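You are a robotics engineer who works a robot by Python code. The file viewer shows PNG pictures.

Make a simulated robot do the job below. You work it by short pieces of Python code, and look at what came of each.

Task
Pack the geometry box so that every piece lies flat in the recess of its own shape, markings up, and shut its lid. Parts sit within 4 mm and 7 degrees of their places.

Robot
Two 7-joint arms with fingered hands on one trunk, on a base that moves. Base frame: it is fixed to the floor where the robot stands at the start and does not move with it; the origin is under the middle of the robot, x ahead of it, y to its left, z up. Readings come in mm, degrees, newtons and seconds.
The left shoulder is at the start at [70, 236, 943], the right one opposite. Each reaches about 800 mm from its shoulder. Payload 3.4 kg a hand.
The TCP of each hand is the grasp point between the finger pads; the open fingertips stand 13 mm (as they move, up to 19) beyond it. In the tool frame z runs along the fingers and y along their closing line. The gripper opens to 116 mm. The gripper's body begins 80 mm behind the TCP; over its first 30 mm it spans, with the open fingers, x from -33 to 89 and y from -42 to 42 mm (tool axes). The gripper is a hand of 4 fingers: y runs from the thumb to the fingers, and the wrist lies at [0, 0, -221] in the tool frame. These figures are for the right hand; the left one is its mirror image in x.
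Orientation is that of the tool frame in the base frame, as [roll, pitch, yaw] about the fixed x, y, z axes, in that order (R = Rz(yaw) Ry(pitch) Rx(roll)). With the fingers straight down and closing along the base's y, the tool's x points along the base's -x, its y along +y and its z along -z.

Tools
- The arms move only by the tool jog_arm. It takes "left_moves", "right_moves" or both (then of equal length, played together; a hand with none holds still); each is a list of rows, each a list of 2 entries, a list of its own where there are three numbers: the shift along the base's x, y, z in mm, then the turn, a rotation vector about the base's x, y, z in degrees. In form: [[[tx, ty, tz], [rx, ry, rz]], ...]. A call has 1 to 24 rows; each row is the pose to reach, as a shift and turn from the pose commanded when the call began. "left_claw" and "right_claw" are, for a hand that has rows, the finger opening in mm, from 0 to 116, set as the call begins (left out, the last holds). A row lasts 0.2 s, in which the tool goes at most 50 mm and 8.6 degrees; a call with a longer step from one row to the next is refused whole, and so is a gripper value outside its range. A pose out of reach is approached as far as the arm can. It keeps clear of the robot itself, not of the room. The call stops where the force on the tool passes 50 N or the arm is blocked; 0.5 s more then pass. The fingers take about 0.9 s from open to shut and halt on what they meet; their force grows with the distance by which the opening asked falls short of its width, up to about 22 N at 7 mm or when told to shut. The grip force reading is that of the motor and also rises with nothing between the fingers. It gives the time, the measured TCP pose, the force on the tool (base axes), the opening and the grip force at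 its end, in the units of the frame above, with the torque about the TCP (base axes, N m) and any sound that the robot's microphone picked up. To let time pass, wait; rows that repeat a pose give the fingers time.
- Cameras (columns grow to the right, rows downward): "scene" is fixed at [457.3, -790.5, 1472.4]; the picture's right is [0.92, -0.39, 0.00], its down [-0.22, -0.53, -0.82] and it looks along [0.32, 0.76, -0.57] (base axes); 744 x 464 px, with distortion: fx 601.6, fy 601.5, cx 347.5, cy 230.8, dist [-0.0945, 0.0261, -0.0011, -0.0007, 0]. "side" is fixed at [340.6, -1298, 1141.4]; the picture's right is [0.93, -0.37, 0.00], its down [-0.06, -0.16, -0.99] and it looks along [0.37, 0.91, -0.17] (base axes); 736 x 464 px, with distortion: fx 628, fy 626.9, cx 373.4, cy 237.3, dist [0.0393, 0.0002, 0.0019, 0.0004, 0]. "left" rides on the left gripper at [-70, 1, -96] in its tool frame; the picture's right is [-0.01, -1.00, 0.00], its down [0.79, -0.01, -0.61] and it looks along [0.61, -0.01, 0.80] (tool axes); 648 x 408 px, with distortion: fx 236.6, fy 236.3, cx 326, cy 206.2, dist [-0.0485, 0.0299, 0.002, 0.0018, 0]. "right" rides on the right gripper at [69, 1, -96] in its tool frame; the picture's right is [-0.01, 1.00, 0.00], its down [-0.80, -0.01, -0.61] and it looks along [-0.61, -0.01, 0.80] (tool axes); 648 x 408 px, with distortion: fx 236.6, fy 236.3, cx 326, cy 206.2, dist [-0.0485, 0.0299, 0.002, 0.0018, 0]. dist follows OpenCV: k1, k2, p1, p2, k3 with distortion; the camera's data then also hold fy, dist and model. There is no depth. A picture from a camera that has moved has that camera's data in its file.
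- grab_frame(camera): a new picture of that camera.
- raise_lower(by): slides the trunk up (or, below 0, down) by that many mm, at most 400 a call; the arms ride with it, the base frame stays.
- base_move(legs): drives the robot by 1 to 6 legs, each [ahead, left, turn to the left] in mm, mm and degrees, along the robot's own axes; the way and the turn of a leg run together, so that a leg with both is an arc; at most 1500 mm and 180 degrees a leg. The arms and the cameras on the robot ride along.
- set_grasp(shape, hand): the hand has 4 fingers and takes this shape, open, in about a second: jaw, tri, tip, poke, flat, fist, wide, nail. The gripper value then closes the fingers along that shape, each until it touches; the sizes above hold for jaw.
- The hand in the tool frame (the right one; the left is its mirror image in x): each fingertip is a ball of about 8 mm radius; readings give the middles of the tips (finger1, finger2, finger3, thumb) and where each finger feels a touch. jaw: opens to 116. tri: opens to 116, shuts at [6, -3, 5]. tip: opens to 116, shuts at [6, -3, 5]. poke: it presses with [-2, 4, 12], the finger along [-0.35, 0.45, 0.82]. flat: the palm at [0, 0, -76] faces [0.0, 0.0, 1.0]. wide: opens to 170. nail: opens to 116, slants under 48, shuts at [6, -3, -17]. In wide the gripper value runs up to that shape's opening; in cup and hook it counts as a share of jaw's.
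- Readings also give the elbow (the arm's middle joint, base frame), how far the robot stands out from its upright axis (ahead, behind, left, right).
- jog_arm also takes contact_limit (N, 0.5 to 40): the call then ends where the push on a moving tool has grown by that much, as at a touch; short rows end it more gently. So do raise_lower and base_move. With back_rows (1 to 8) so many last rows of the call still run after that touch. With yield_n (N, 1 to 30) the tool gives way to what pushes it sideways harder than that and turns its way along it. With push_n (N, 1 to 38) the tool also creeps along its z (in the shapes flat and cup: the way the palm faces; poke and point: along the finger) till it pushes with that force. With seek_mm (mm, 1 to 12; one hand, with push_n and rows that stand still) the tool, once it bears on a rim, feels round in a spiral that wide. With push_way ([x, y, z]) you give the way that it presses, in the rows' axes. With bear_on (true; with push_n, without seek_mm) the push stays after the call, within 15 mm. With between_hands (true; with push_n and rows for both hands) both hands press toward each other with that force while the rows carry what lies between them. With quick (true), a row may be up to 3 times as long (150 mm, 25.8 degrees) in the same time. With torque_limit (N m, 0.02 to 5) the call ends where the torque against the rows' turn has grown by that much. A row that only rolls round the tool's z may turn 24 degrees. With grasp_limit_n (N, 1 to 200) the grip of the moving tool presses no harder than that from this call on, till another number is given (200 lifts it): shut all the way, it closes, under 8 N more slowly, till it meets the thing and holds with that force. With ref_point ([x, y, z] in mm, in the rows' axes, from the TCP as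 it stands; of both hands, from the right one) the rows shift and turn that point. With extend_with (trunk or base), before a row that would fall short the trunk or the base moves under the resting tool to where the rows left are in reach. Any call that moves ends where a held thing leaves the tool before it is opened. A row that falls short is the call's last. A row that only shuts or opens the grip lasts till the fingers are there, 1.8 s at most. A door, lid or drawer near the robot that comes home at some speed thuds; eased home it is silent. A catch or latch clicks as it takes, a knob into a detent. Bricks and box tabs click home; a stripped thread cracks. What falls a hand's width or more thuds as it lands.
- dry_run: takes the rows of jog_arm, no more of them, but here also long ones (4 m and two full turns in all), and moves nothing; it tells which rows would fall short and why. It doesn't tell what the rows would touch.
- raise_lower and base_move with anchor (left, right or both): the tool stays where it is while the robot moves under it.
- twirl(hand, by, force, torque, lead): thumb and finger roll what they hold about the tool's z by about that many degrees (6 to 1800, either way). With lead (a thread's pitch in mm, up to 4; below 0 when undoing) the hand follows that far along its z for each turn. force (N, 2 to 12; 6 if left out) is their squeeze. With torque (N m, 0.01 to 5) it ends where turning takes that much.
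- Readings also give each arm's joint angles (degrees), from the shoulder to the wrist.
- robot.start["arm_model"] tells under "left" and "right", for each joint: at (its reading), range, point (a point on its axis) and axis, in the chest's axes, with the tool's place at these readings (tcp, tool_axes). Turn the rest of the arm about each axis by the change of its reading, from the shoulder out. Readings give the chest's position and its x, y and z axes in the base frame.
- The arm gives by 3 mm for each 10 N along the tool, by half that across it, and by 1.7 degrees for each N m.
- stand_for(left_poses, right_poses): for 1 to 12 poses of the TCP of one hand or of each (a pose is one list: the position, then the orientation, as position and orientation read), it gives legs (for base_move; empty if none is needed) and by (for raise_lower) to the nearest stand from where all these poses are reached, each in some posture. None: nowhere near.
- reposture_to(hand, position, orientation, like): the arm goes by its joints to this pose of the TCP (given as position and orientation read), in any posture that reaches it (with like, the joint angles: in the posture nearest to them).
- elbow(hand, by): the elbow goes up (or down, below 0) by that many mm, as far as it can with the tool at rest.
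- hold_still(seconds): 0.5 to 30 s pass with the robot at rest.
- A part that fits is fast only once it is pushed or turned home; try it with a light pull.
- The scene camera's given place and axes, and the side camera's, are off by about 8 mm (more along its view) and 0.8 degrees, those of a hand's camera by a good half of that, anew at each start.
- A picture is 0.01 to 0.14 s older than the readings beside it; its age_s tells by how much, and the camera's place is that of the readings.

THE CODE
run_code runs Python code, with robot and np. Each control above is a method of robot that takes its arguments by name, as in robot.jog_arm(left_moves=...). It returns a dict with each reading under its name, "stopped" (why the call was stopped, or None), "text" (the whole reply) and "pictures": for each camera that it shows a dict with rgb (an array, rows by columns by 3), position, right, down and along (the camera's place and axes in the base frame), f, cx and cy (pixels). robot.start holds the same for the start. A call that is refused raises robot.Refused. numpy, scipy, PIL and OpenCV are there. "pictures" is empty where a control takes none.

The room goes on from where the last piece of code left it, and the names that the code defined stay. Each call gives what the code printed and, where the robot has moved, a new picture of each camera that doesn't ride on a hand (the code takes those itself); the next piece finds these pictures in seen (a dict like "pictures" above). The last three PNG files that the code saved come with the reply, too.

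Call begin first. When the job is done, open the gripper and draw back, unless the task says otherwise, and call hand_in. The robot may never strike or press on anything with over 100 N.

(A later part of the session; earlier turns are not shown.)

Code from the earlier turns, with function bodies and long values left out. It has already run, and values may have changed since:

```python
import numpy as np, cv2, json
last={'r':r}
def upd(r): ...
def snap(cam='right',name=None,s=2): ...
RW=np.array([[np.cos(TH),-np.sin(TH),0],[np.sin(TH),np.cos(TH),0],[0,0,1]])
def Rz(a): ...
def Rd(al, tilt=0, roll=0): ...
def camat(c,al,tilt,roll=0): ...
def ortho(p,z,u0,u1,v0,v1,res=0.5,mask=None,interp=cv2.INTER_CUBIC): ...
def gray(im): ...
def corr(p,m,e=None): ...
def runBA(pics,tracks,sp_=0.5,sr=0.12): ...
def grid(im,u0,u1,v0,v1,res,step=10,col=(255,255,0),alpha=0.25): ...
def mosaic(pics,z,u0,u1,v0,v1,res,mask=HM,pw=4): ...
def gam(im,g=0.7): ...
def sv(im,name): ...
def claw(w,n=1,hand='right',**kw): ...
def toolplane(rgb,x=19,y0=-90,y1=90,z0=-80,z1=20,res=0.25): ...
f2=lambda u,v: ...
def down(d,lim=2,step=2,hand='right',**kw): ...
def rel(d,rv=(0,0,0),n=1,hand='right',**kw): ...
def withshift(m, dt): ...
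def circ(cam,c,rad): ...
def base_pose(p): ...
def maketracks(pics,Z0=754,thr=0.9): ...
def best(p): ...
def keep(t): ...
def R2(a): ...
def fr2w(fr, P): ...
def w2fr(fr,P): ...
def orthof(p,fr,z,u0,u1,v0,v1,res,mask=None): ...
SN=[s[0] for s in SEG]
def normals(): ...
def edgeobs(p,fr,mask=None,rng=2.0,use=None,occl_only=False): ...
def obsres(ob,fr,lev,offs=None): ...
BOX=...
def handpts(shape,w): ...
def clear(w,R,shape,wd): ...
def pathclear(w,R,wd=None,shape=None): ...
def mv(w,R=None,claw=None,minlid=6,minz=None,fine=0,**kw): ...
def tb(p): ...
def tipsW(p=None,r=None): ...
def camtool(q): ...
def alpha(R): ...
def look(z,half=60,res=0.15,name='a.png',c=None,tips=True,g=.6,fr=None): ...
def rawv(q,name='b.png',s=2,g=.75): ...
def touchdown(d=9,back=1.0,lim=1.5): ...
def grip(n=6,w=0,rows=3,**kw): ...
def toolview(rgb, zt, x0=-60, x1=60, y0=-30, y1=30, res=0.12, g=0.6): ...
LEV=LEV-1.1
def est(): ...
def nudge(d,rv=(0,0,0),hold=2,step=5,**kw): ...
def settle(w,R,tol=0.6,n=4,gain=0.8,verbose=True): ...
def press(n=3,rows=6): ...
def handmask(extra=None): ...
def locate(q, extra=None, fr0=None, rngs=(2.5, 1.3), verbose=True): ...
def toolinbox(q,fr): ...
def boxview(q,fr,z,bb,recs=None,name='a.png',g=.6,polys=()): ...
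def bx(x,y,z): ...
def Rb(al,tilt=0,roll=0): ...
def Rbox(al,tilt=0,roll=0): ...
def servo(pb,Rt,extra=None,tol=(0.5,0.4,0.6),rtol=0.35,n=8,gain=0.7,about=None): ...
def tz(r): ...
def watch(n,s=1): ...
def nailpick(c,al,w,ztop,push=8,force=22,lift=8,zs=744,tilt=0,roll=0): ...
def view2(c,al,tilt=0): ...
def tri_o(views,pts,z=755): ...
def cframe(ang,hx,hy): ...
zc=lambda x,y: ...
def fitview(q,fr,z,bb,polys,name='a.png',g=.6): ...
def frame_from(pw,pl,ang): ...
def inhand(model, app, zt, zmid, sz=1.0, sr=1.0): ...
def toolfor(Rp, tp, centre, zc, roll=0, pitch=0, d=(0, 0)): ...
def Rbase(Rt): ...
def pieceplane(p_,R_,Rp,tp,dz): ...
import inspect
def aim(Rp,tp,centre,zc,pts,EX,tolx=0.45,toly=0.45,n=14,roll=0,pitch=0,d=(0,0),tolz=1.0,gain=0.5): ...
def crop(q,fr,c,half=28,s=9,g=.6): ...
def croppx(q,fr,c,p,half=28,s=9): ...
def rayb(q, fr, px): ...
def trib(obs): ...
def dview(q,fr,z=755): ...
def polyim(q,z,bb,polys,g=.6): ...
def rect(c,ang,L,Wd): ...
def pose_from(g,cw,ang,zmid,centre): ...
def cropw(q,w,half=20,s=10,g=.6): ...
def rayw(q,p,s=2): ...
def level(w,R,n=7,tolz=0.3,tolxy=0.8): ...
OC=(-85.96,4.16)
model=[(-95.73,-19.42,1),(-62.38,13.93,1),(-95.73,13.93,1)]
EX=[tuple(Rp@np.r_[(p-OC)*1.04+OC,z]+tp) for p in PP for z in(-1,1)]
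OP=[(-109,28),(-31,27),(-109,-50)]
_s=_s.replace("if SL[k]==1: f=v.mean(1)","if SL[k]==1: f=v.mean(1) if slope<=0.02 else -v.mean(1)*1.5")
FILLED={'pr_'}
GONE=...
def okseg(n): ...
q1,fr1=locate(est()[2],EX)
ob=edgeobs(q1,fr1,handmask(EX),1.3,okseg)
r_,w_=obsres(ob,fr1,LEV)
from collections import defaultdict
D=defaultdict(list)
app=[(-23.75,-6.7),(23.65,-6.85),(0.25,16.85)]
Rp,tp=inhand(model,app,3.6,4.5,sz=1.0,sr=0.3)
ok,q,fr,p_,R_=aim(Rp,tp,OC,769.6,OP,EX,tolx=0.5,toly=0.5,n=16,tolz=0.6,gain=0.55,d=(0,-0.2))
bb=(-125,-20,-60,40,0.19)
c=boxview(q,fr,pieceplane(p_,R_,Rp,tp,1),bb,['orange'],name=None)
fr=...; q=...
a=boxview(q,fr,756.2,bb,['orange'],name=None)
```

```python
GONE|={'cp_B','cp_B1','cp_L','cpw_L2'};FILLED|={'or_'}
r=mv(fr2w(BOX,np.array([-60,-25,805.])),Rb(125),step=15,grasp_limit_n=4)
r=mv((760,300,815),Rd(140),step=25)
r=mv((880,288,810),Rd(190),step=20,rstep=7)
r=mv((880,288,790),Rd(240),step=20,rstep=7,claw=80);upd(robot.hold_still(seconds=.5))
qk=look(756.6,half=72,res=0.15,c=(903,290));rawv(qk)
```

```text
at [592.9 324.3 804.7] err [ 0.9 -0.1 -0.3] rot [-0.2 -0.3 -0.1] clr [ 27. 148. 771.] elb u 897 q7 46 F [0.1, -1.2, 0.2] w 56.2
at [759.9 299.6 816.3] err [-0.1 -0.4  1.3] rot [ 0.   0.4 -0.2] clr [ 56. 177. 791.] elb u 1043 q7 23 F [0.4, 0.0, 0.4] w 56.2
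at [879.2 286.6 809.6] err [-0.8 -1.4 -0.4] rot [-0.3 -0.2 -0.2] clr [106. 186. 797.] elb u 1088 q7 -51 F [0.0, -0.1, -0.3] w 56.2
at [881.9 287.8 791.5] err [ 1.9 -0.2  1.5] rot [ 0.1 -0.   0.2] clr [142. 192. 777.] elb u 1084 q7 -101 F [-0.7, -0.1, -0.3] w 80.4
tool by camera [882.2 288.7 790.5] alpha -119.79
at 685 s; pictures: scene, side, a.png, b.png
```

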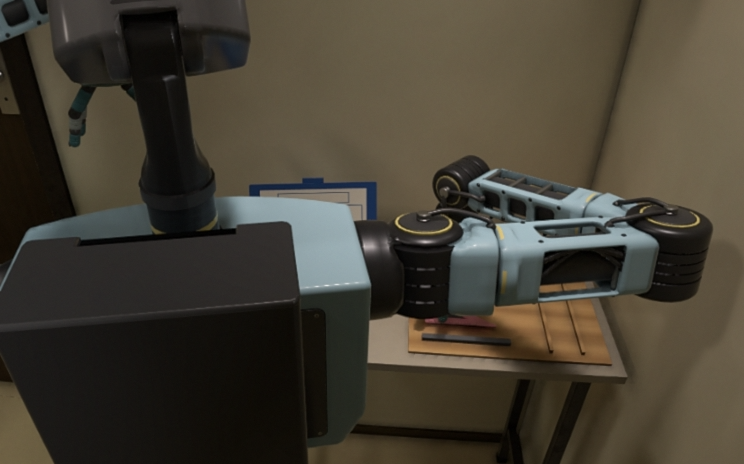

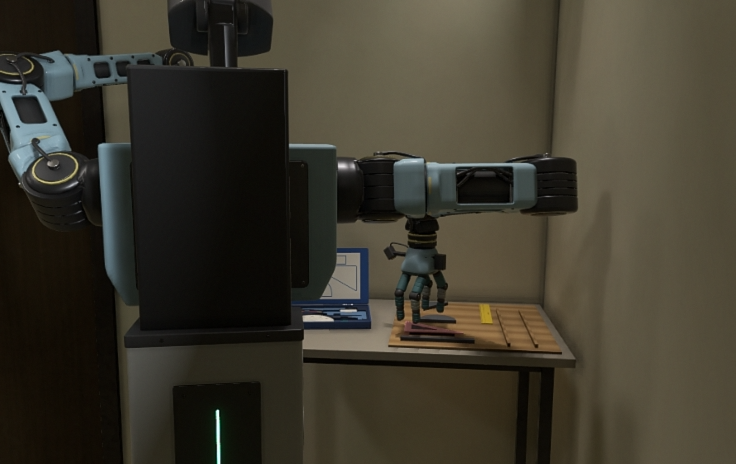

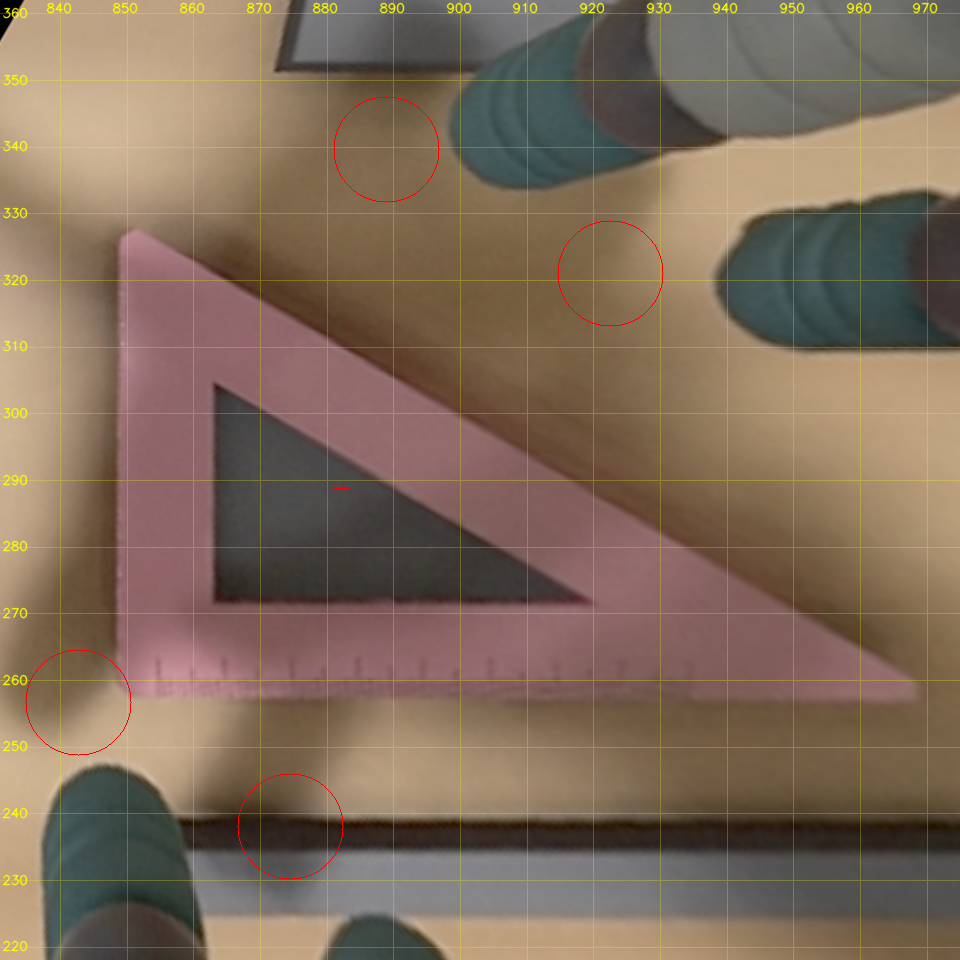

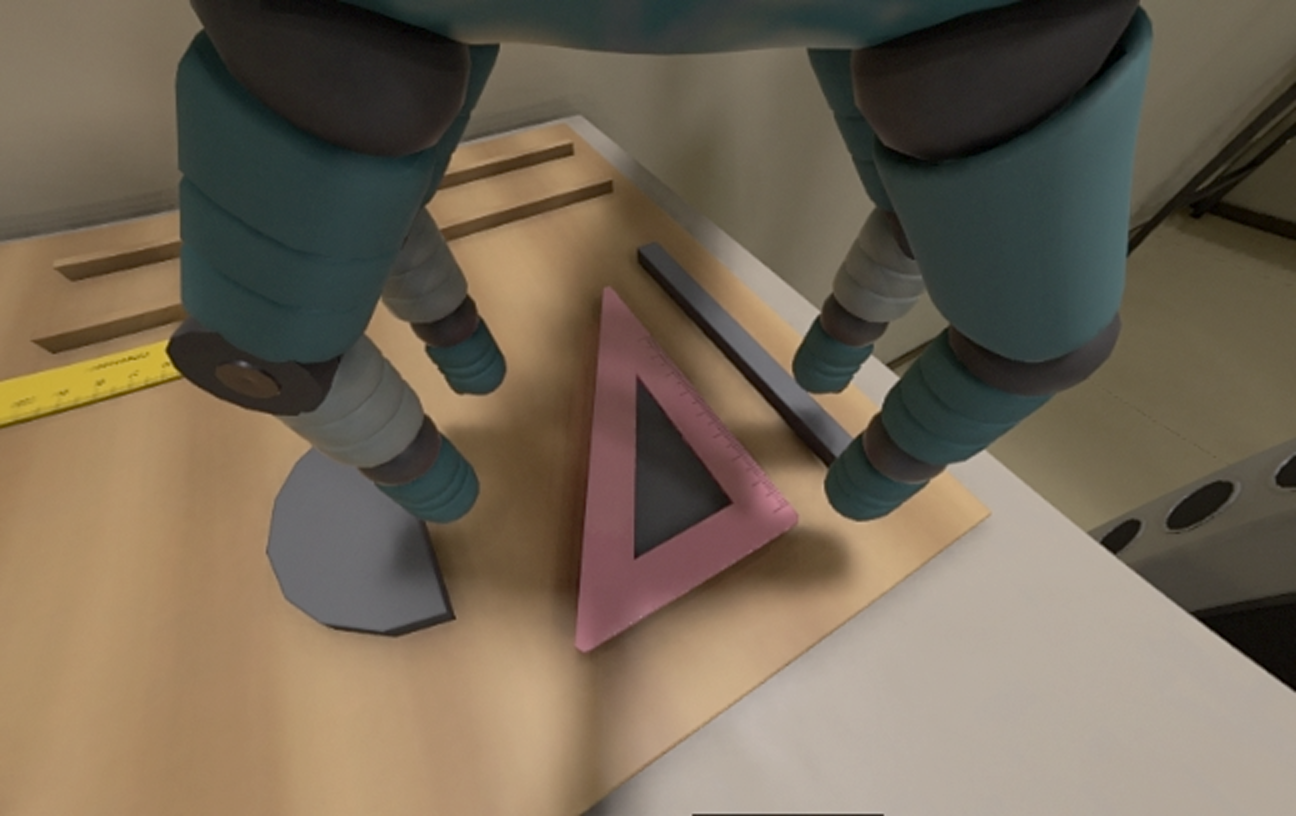

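```python
AK=239.8
r=mv((873.5,286.8,776),Rd(AK),step=8,claw=60)
level((873.5,286.8,771),Rd(AK),n=4,tolz=1.5)
look(756.6,half=60,res=0.14,c=(890,290),name='b.png')
r=down(8,2,1)
q=level((873.5,286.8,760.6),Rd(AK))
q=look(756.6,half=60,res=0.14,c=(890,290))
```

```text
at [872.4 287.  775.2] err [-1.1  0.2 -0.8] rot [-0.   0.6 -0.1] clr [142. 218. 763.] elb u 1087 q7 -99 F [0.0, -0.1, -0.6] w 59.5
[872.2 287.1 775.4] [ 1.3 -0.3 -4.4] [ 0.  -0.5  0.1] None
[872.5 287.1 772.2] [ 1.  -0.3 -1.2] [ 0.  -0.   0.1] None
[873.4 288.  770.4] [ 0.1 -1.2  0.6] [ 0.  -0.   0.1] None
[872.7 285.5 771.1] [ 0.8  1.3 -0.1] [-0.  -0.1  0.1] None
[873.2 288.9 771.2] [ 0.3 -2.1 -0.2] [-0.4 -0.2 -0.4] None
tool by camera [873.5 289.1 770.8] alpha -119.79
down: None [873.6 287.8 764.9] F [0.2, 0.3, -0.3] T [0.02, 0.01, -0.01] w 59.9
[873.7 287.8 764.6] [-0.2 -1.  -4. ] [-0.5 -0.1 -0.4] None
[873.8 286.9 758.9] [-0.3 -0.1  1.7] [0.2 0.1 0. ] None
[873.7 286.9 759.1] [-0.2 -0.1  1.5] [ 0.2  0.1 -0. ] None
[873.1 286.5 760.8] [ 0.4  0.3 -0.2] [-0.3  0.1  0. ] None
tool by camera [873.3 286.4 761. ] alpha -120.23
at 694 s; pictures: scene, side, b.png, a.png
```

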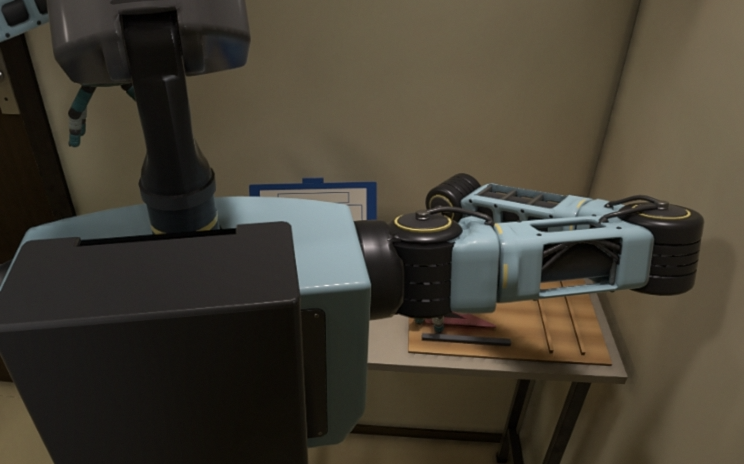

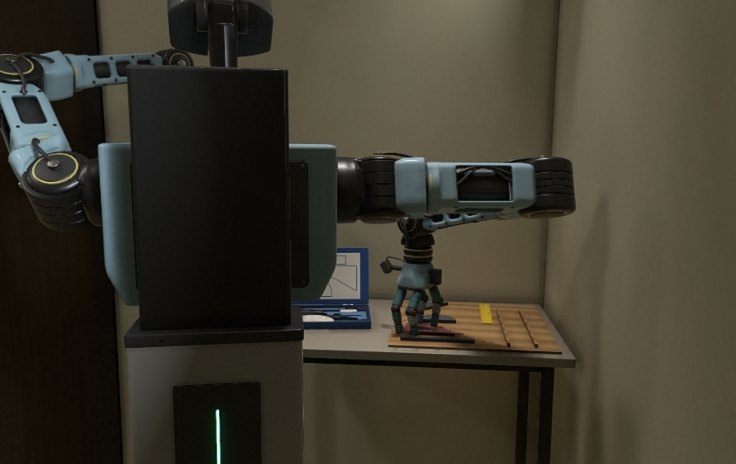

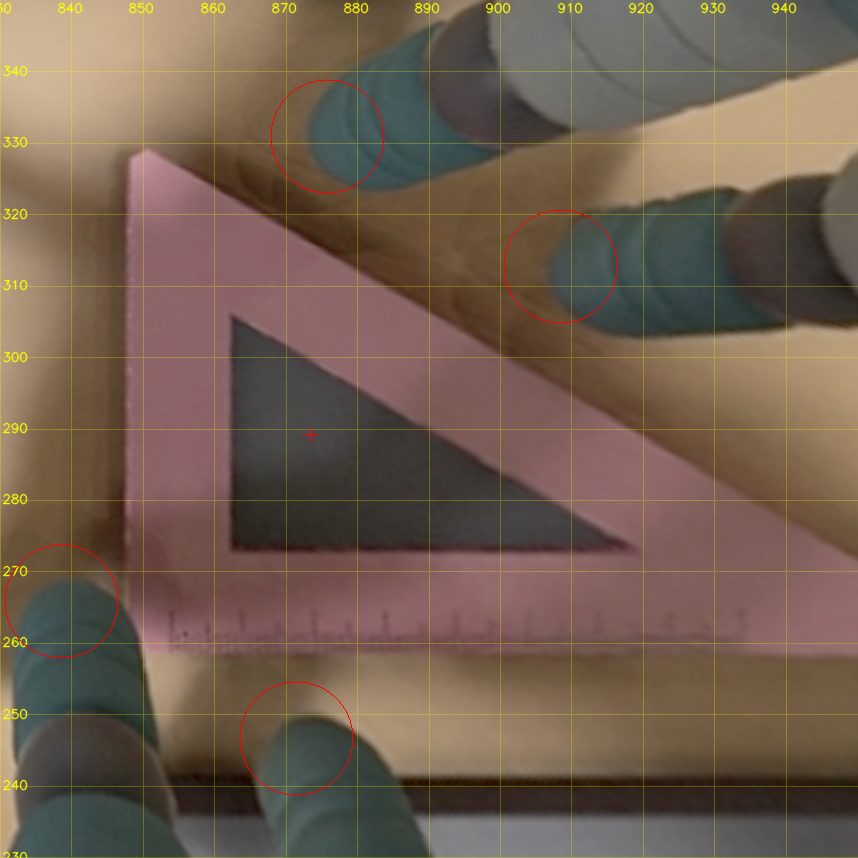

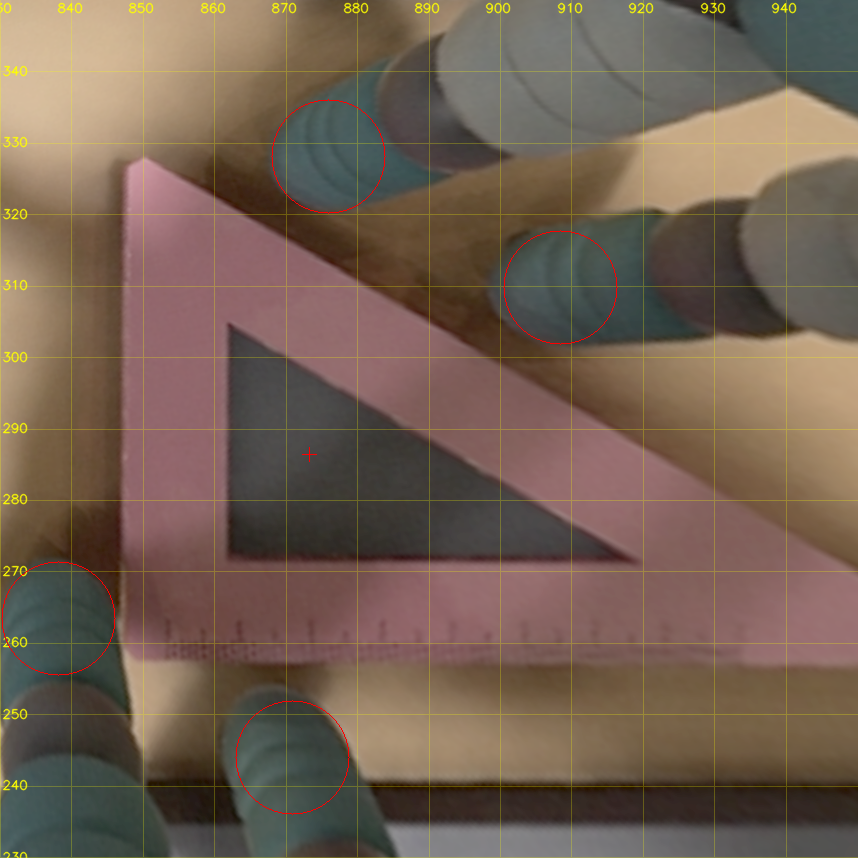

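```python
q=level((872.0,286.7,760.25),Rd(AK),tolxy=0.6,n=9)
sv(toolview(q['rgb'],3.8,-105,50,-42,42,0.15),'c.png')
r=grip(3,0,5)
g0=best(snap('right'));tg,Rg=camtool(g0);print('tool',tg,alpha(Rg))
r=rel((0,0,7),n=2)
g1=best(snap('right'))
watch(3)
g2=best(snap('right'))
sv(np.vstack([toolview(g['rgb'],3.8,-105,50,-42,32,0.15) for g in (g0,g2)]),'a.png');rawv(g2)
```

```text
[873.1 286.5 760.8] [-1.1  0.2 -0.6] [-0.3  0.1  0. ] None
[873.6 287.3 760.8] [-1.6 -0.6 -0.6] [ 0.3  0.1 -0. ] None
[872.4 286.5 759.7] [-0.4  0.2  0.6] [-0.2 -0.   0. ] None
[871.6 286.7 760.1] [0.4 0.  0.2] [-0.1 -0.1  0. ] None
grip None w 44.0 g 2.8 F [-0.1, -0.3, 1.0] [872.  286.5 760.3] 
 tips [[19.6, 30.2, 5.2], [-18.8, 31.1, 4.3], [-19.2, -31.0, 4.6], [19.1, -29.0, 3.7]] 
 touch [[17.6, 23.6, 5.1], [-19.3, 24.7, 5.5], [-15.0, -26.3, 5.7], [12.8, -25.3, 3.8]]
tool [871.2 286.8 759.8] -120.22906709375617
rel: None [871.3 285.8 767.9] F [-0.1, -0.1, -0.5] w 44.0 g 3.3 [[18.0, 24.1, 5.1], [-19.9, 24.2, 5.0], [-15.6, -26.6, 4.3], [13.3, -25.1, 4.8]]
  t 699.8 w 44.0 g 3.0 Fz 0.02 z 767.8 [(24.2, 5.4), (24.2, 4.4), (-25.6, 4.5), (-25.9, 4.4)]
  t 700.8 w 44.0 g 3.3 Fz 0.01 z 767.8 [(23.9, 5.3), (24.1, 4.2), (-26.6, 4.1), (-24.9, 4.3)]
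  t 701.8 w 44.0 g 3.1 Fz -0.06 z 767.8 [(24.6, 4.0), (23.9, 5.3), (-25.8, 4.3), (-25.4, 4.0)]
at 702 s; pictures: scene, side, c.png, a.png, b.png
```

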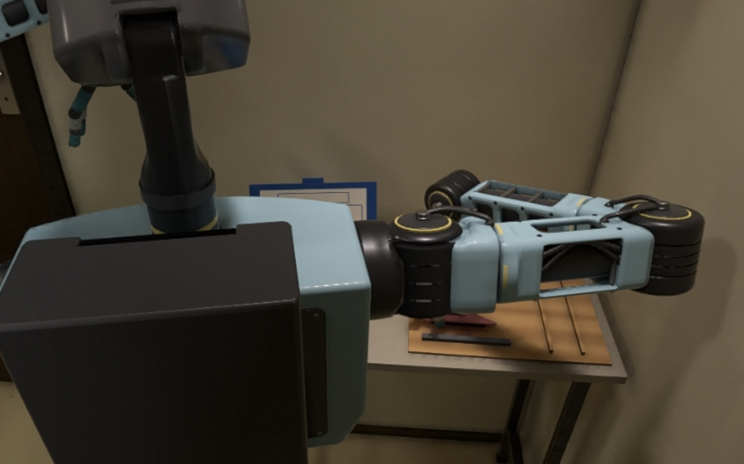

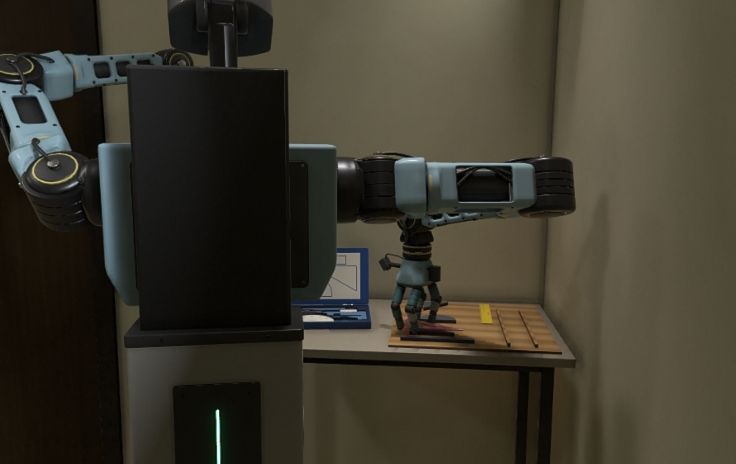

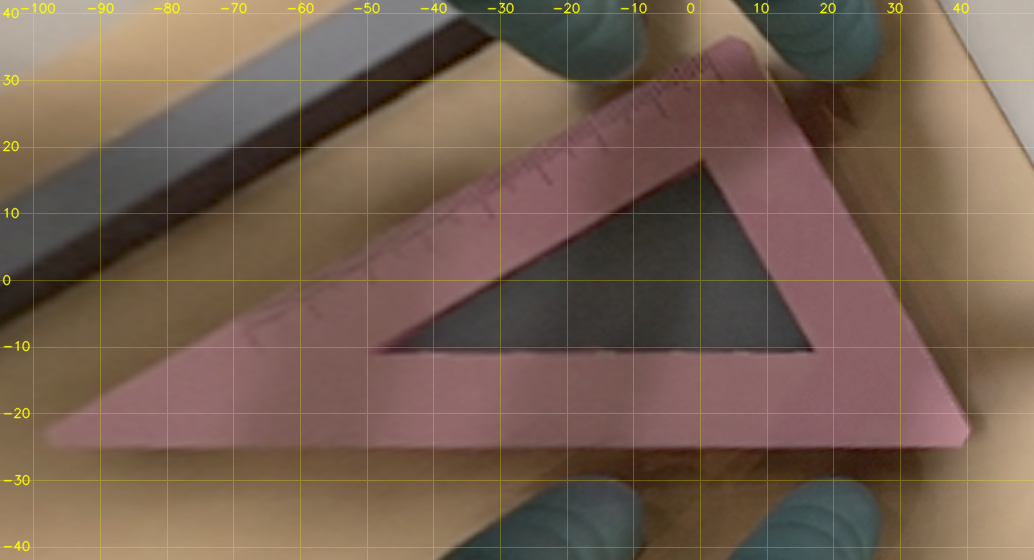

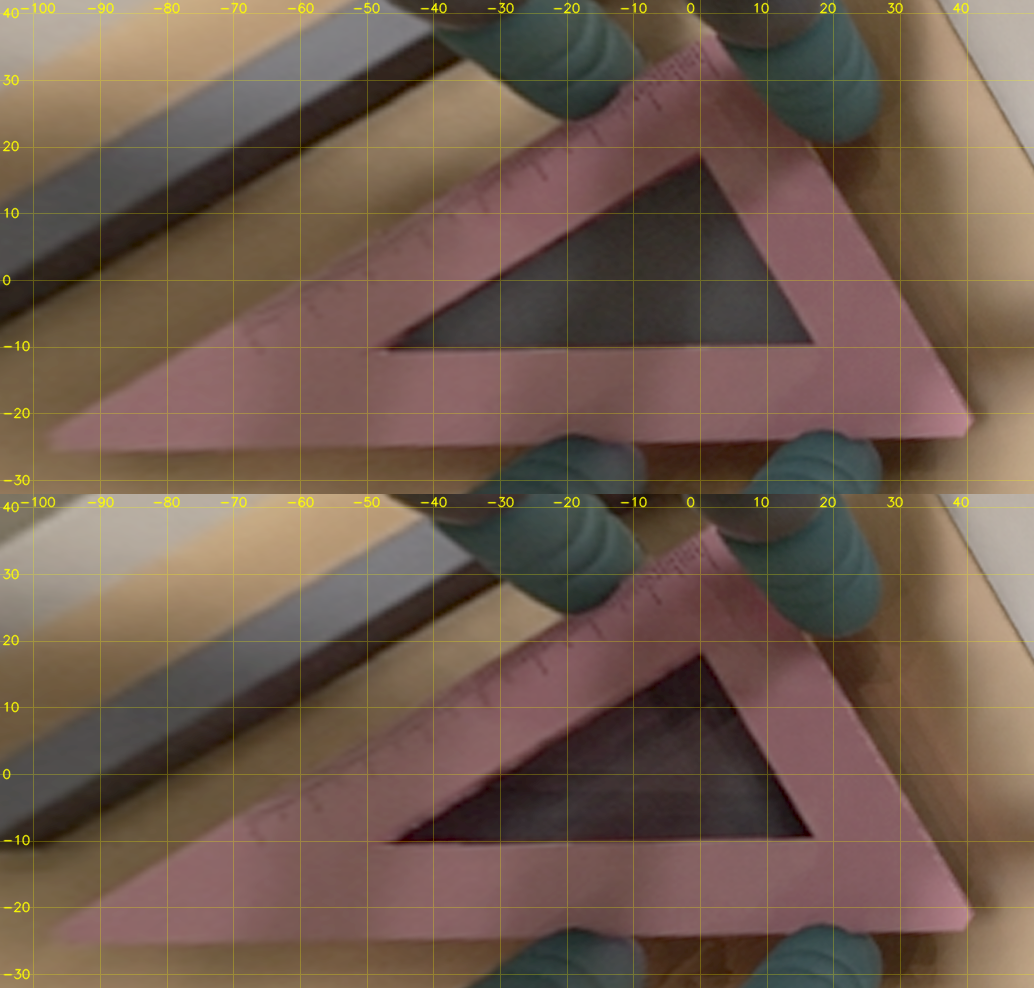

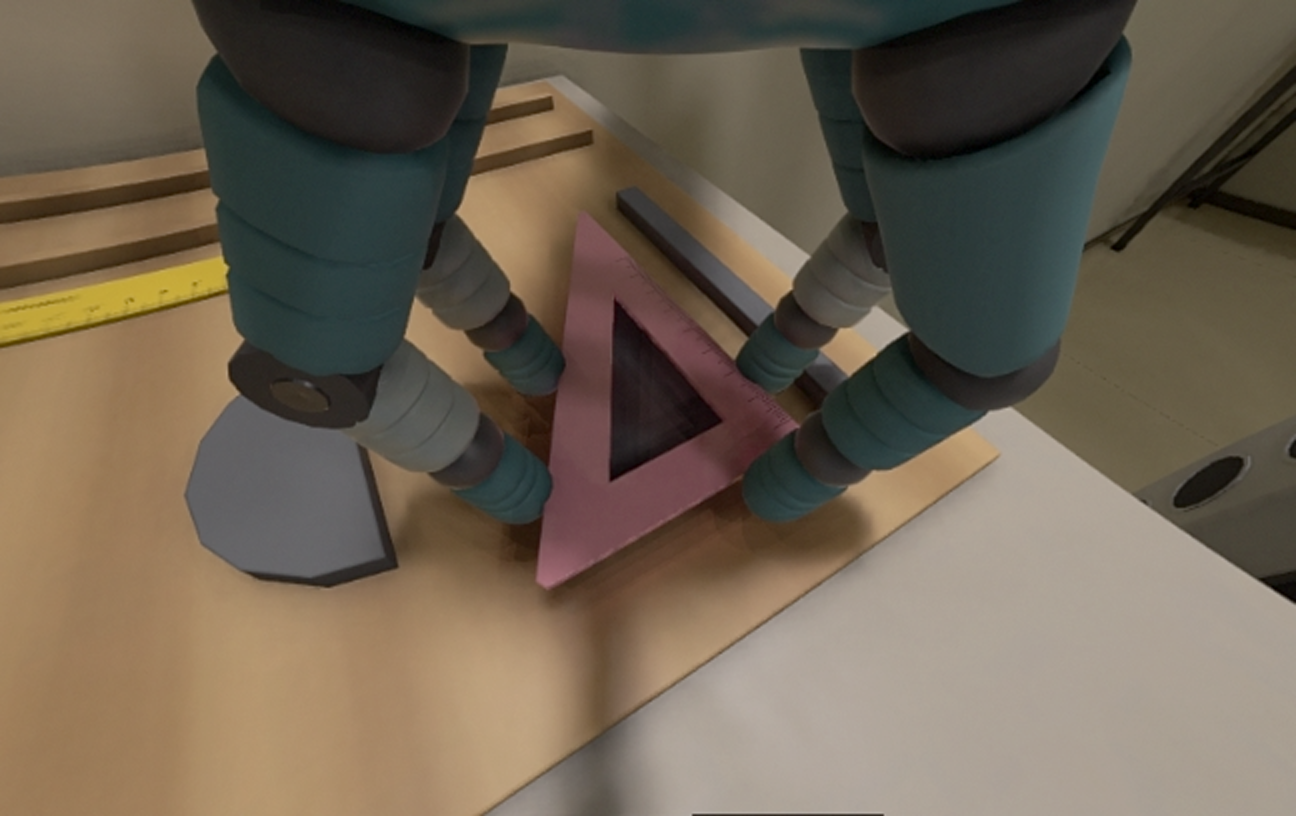

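```python
KC=(83.1,2.1)
model=[(37.5,14.3,1),(95.3,-19.05,1),(95.3,14.3,1)]
app=[(-49.2,-10.4),(17.2,-9.55),(0.1,19.0)]
Rp,tp=inhand(model,app,3.8,4.6,sz=1.0,sr=0.3)
PP=np.array([(109.3,28.3),(-10.6,28.3),(-10.6,25.5),(106.8,-42.2),(109.3,-41)])
EX=[tuple(Rp@np.r_[(p-KC)*1.04+KC,z]+tp) for p in PP for z in(-1,1)]
pb,Rt=toolfor(Rp,tp,KC,778);print(pb)
Rtb=RW@Rz(BOX[2])@Rt
print(clear(fr2w(BOX,pb-[0,0,9]),Rtb,'jaw',60))
r=mv((880,290,797),Rd(235),step=10)
r=mv((880,310,800),Rd(150),step=15,rstep=7)
r=mv((830,335,798),Rtb,step=15,rstep=7)
r=mv(fr2w(BOX,pb+[0,-3,3]),Rtb,step=15)
print(tz(r))
r=grip(2,0,2)
KP=[(-10,27),(109,28),(108,-41)]
ok,q,fr,p_,R_=aim(Rp,tp,KC,774,KP,EX,tolx=0.9,toly=0.9,n=2)
sv(np.vstack([toolview(g['rgb'],3.8,-105,50,-42,32,0.15) for g in (g2,q)]),'a.png');rawv(q)
boxview(q,fr,757.5,(-60,130,-72,72,0.18),name='c.png',g=.45);
```

```text
piece in tool [-74.54, -41.95, -5.04, -0.0, -0.04, 30.76] res px [0.1, 0.2, 0.0, 0.0, -0.1, -0.1]
[ 85.5  -2.1 783. ]
(np.float64(21.729338478187497), np.float64(138.39934813105367), np.float64(760.9563353198037))
at [879.8 291.4 795.3] err [-0.2  1.4 -1.7] rot [0.  0.2 0.5] clr [140. 220. 755.] elb u 1084 q7 -97 F [0.7, -0.1, 0.3] w 44.0
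at [881.7 307.3 801.8] err [ 1.7 -2.7  1.8] rot [-0.3  0.3 -0.5] clr [134. 174. 782.] elb u 1083 q7 -12 F [0.4, 0.4, 0.3] w 44.0
at [827.5 336.3 797.4] err [-2.5  1.3 -0.6] rot [-0.1  0.2  0.2] clr [ 95. 174. 785.] elb u 1063 q7 78 F [0.1, 0.0, -0.2] w 44.0
at [736.4 364.3 786.1] err [ 3.2 -0.6  0.1] rot [-0.4 -0.1 -0. ] clr [ 34. 145. 773.] elb u 1002 q7 90 F [-1.0, -0.4, -0.1] w 44.0
[(23.2, 3.8), (23.6, 5.0), (-26.3, 5.1), (-25.1, 4.3)]
grip None w 44.0 g 2.0 F [-0.9, -0.5, 1.0] [736.7 364.2 786.4] 
 tips [[18.3, 29.6, 4.8], [-19.2, 31.2, 5.3], [-19.1, -32.0, 5.1], [19.1, -29.0, 3.7]] 
 touch [[18.2, 22.9, 5.2], [-18.9, 23.7, 5.4], [-15.4, -27.7, 5.6], [13.3, -25.3, 5.7]]
  box seen at [648.41, 356.77, 8.48] n 13 inl 11 e [0.06, 0.02, 0.01] sd [0.35, 0.55, 0.25]
  aim [[-2.11, 3.4, -6.26], [-2.11, 3.66, -6.73], [-1.96, 3.66, -6.96]] Fz 1.0 False
  aim [[0.93, -1.66, -0.9], [0.93, -1.79, -0.67], [0.86, -1.79, -0.67]] Fz -0.9 False
  aim [[0.7, -0.55, -0.57], [0.7, -0.57, -0.51], [0.69, -0.57, -0.59]] Fz 0.3 True
at 715 s; pictures: scene, side, a.png, b.png, c.png
```

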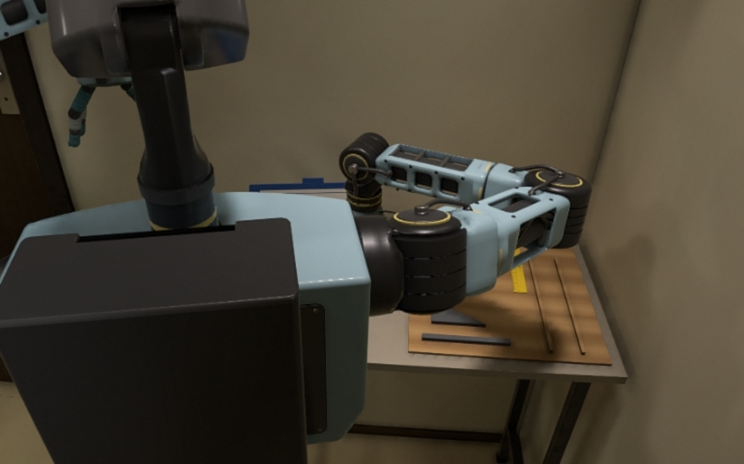

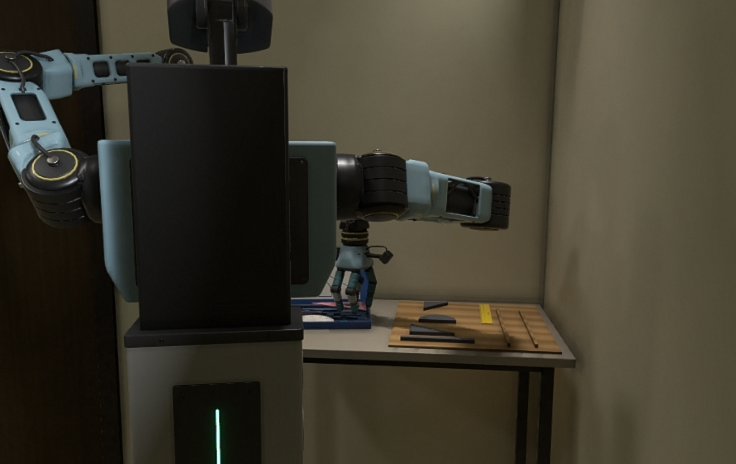

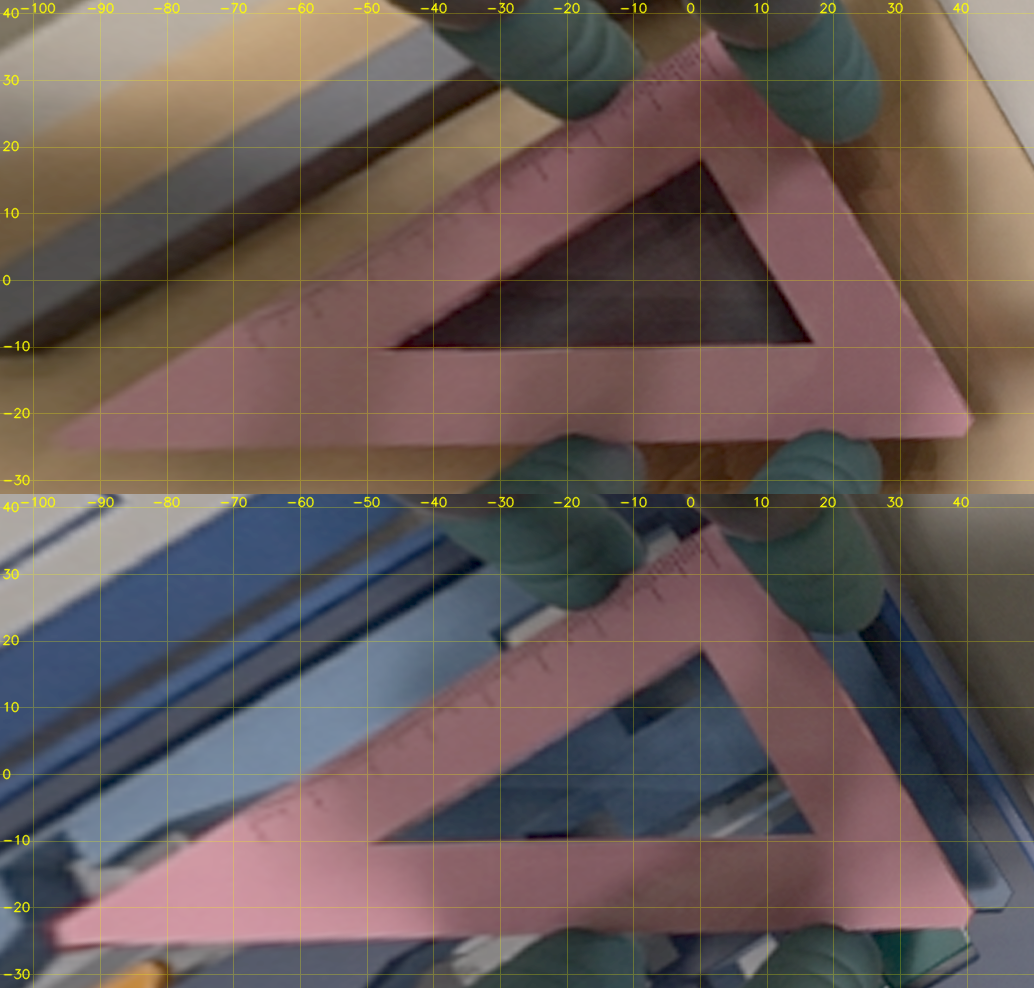

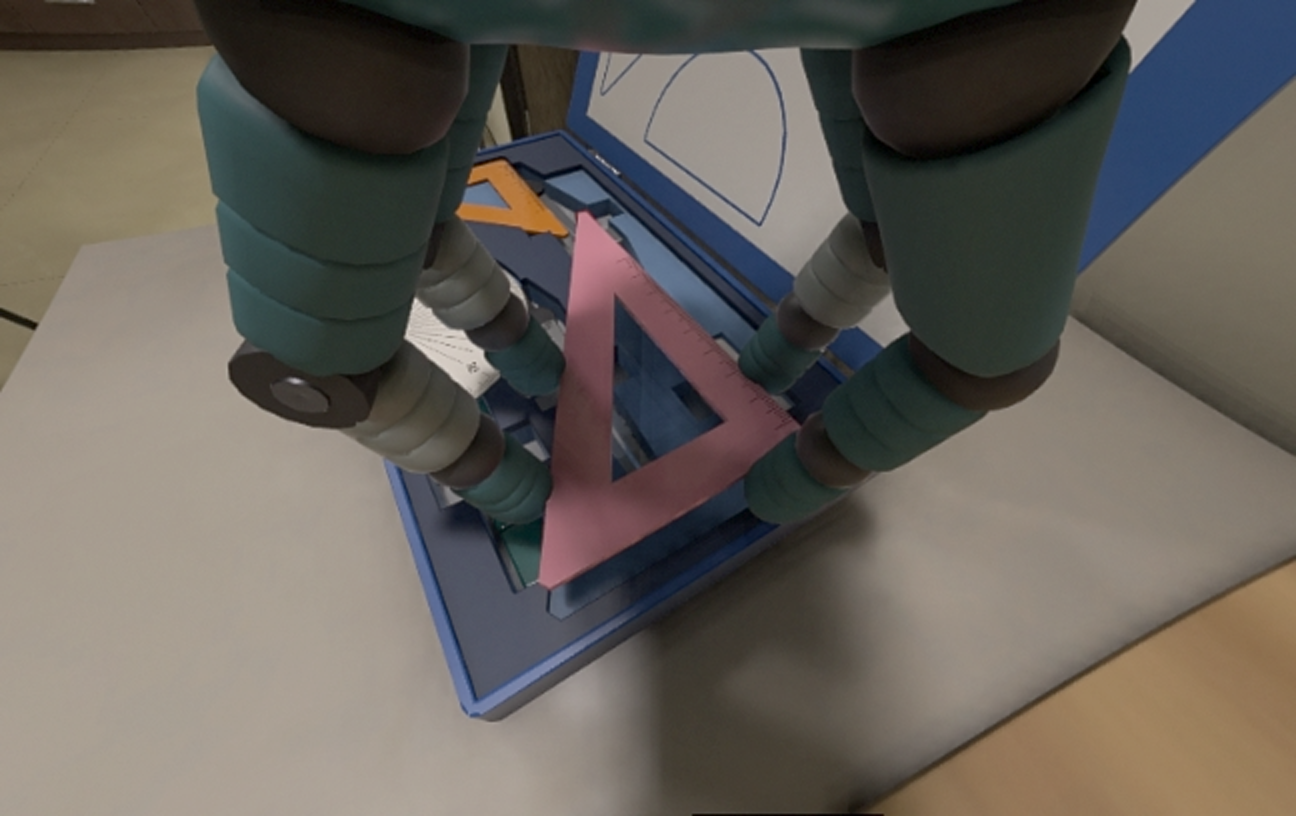

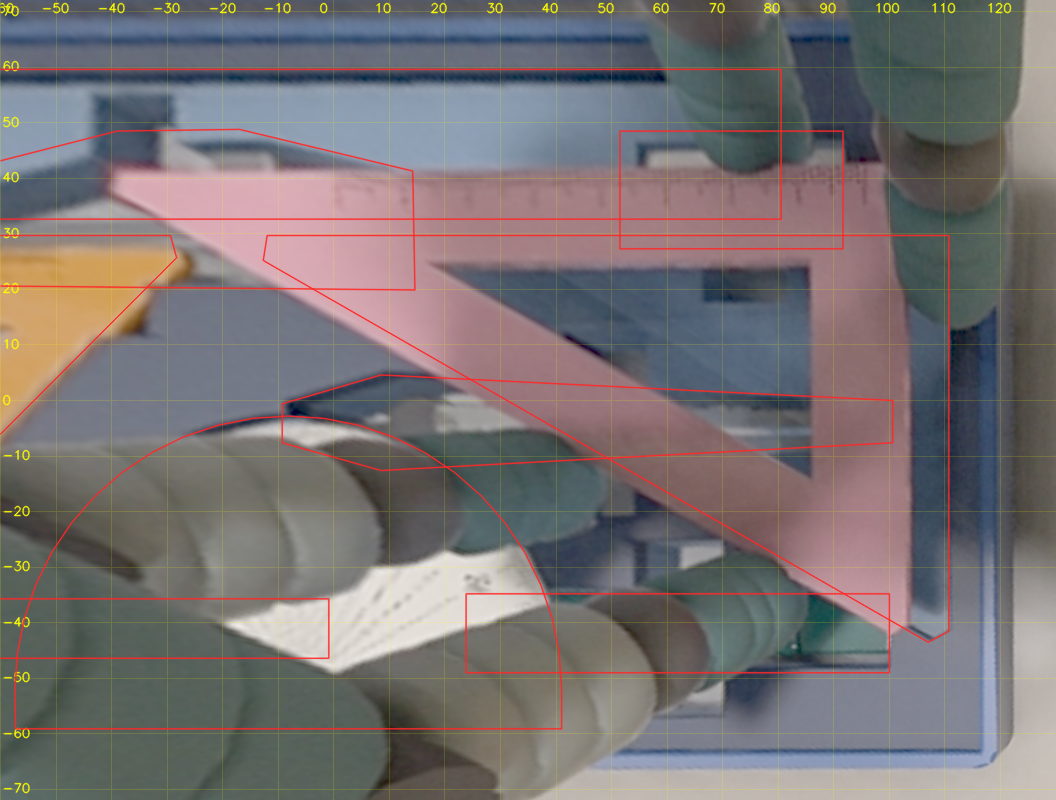

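```python
app=[(-49.4,-10.45),(17.25,-9.2),(0.1,19.3)]
Rp,tp=inhand(model,app,3.8,4.6,sz=1.0,sr=0.3)
ok,q,fr,p_,R_=aim(Rp,tp,KC,769.2,KP,EX,tolx=0.45,toly=0.45,n=14,tolz=0.6,gain=0.55,d=(0,0.15))
ob=edgeobs(q,fr,handmask(EX),1.3,okseg);r_,w_=obsres(ob,fr,LEV);D=defaultdict(list)
for o,x in zip(ob,r_): D[SN[o[0]]].append(round(float(x),2))
print(dict(D),fr,p_)
boxview(q,fr,pieceplane(p_,R_,Rp,tp,1),(-20,120,-50,40,0.13),['pink'],name='a.png');
boxview(q,fr,757.5,(-20,130,-72,72,0.15),name='c.png',g=.45);
```

```text
piece in tool [-74.21, -42.05, -4.82, -0.01, -0.0, 31.04] res px [0.0, 0.0, 0.1, -0.0, -0.1, 0.0]
  box seen at [648.26, 356.77, 8.25] n 11 inl 9 e [0.03, 0.01, 0.02] sd [0.36, 0.56, 0.25]
  aim [[0.36, -0.13, -5.59], [0.37, -0.69, -5.46], [0.04, -0.68, -5.55]] Fz 0.3 False
  aim [[1.39, 4.53, 0.34], [1.42, 2.9, 0.59], [0.47, 2.91, 0.44]] Fz -0.1 False
  aim [[-0.46, -3.48, -1.05], [-0.46, -1.8, -0.96], [0.51, -1.82, -0.59]] Fz 0.2 False
  aim [[0.49, -2.76, 0.02], [0.48, -1.8, -0.34], [1.04, -1.81, -0.51]] Fz 1.0 False
  aim [[2.88, -1.87, -0.1], [2.88, -0.6, -0.51], [3.62, -0.61, -0.69]] Fz 0.2 False
  aim [[-7.39, -0.71, -0.4], [-7.38, -1.31, 0.31], [-7.73, -1.31, 0.53]] Fz -0.5 False
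  aim [[4.35, 0.45, 2.23], [4.42, -2.6, 1.78], [2.65, -2.6, 1.92]] Fz 0.1 False
  aim [[-0.41, -0.28, -0.73], [-0.41, 1.8, -1.01], [0.8, 1.77, -1.0]] Fz -0.2 False
  aim [[-4.55, -0.18, -0.3], [-4.55, 1.31, -0.65], [-3.69, 1.29, -0.7]] Fz -0.8 False
  aim [[4.68, 1.26, -1.8], [4.7, 0.35, -1.05], [4.17, 0.36, -0.99]] Fz 0.1 False
  aim [[-0.54, 2.86, 2.24], [-0.54, 3.1, 1.81], [-0.4, 3.09, 1.55]] Fz -0.7 False
  aim [[-0.38, -4.23, -0.08], [-0.39, -3.01, -0.46], [0.32, -3.03, -0.18]] Fz -0.4 False
  aim [[0.24, 2.21, -3.22], [0.25, 1.58, -2.68], [-0.11, 1.58, -3.07]] Fz -0.4 False
  aim [[0.77, -0.22, 2.13], [0.78, -1.02, 2.75], [0.32, -1.01, 3.07]] Fz 0.2 False
  aim [[-0.15, 0.88, 0.22], [-0.14, 0.61, -0.09], [-0.3, 0.61, 0.13]] Fz 0.0 False
{'er_L': [-0.51], 'dv_T1': [-0.65, -0.83], 'cp_T3': [-0.03], 'pk_R': [-0.02], 'ru_T': [-0.11, -0.07, -0.03, 0.04, 0.06, 0.07]} [647.3 358.2   7.9] [ 85.5  -2.8 773.9]
at 733 s; pictures: scene, side, a.png, c.png
```

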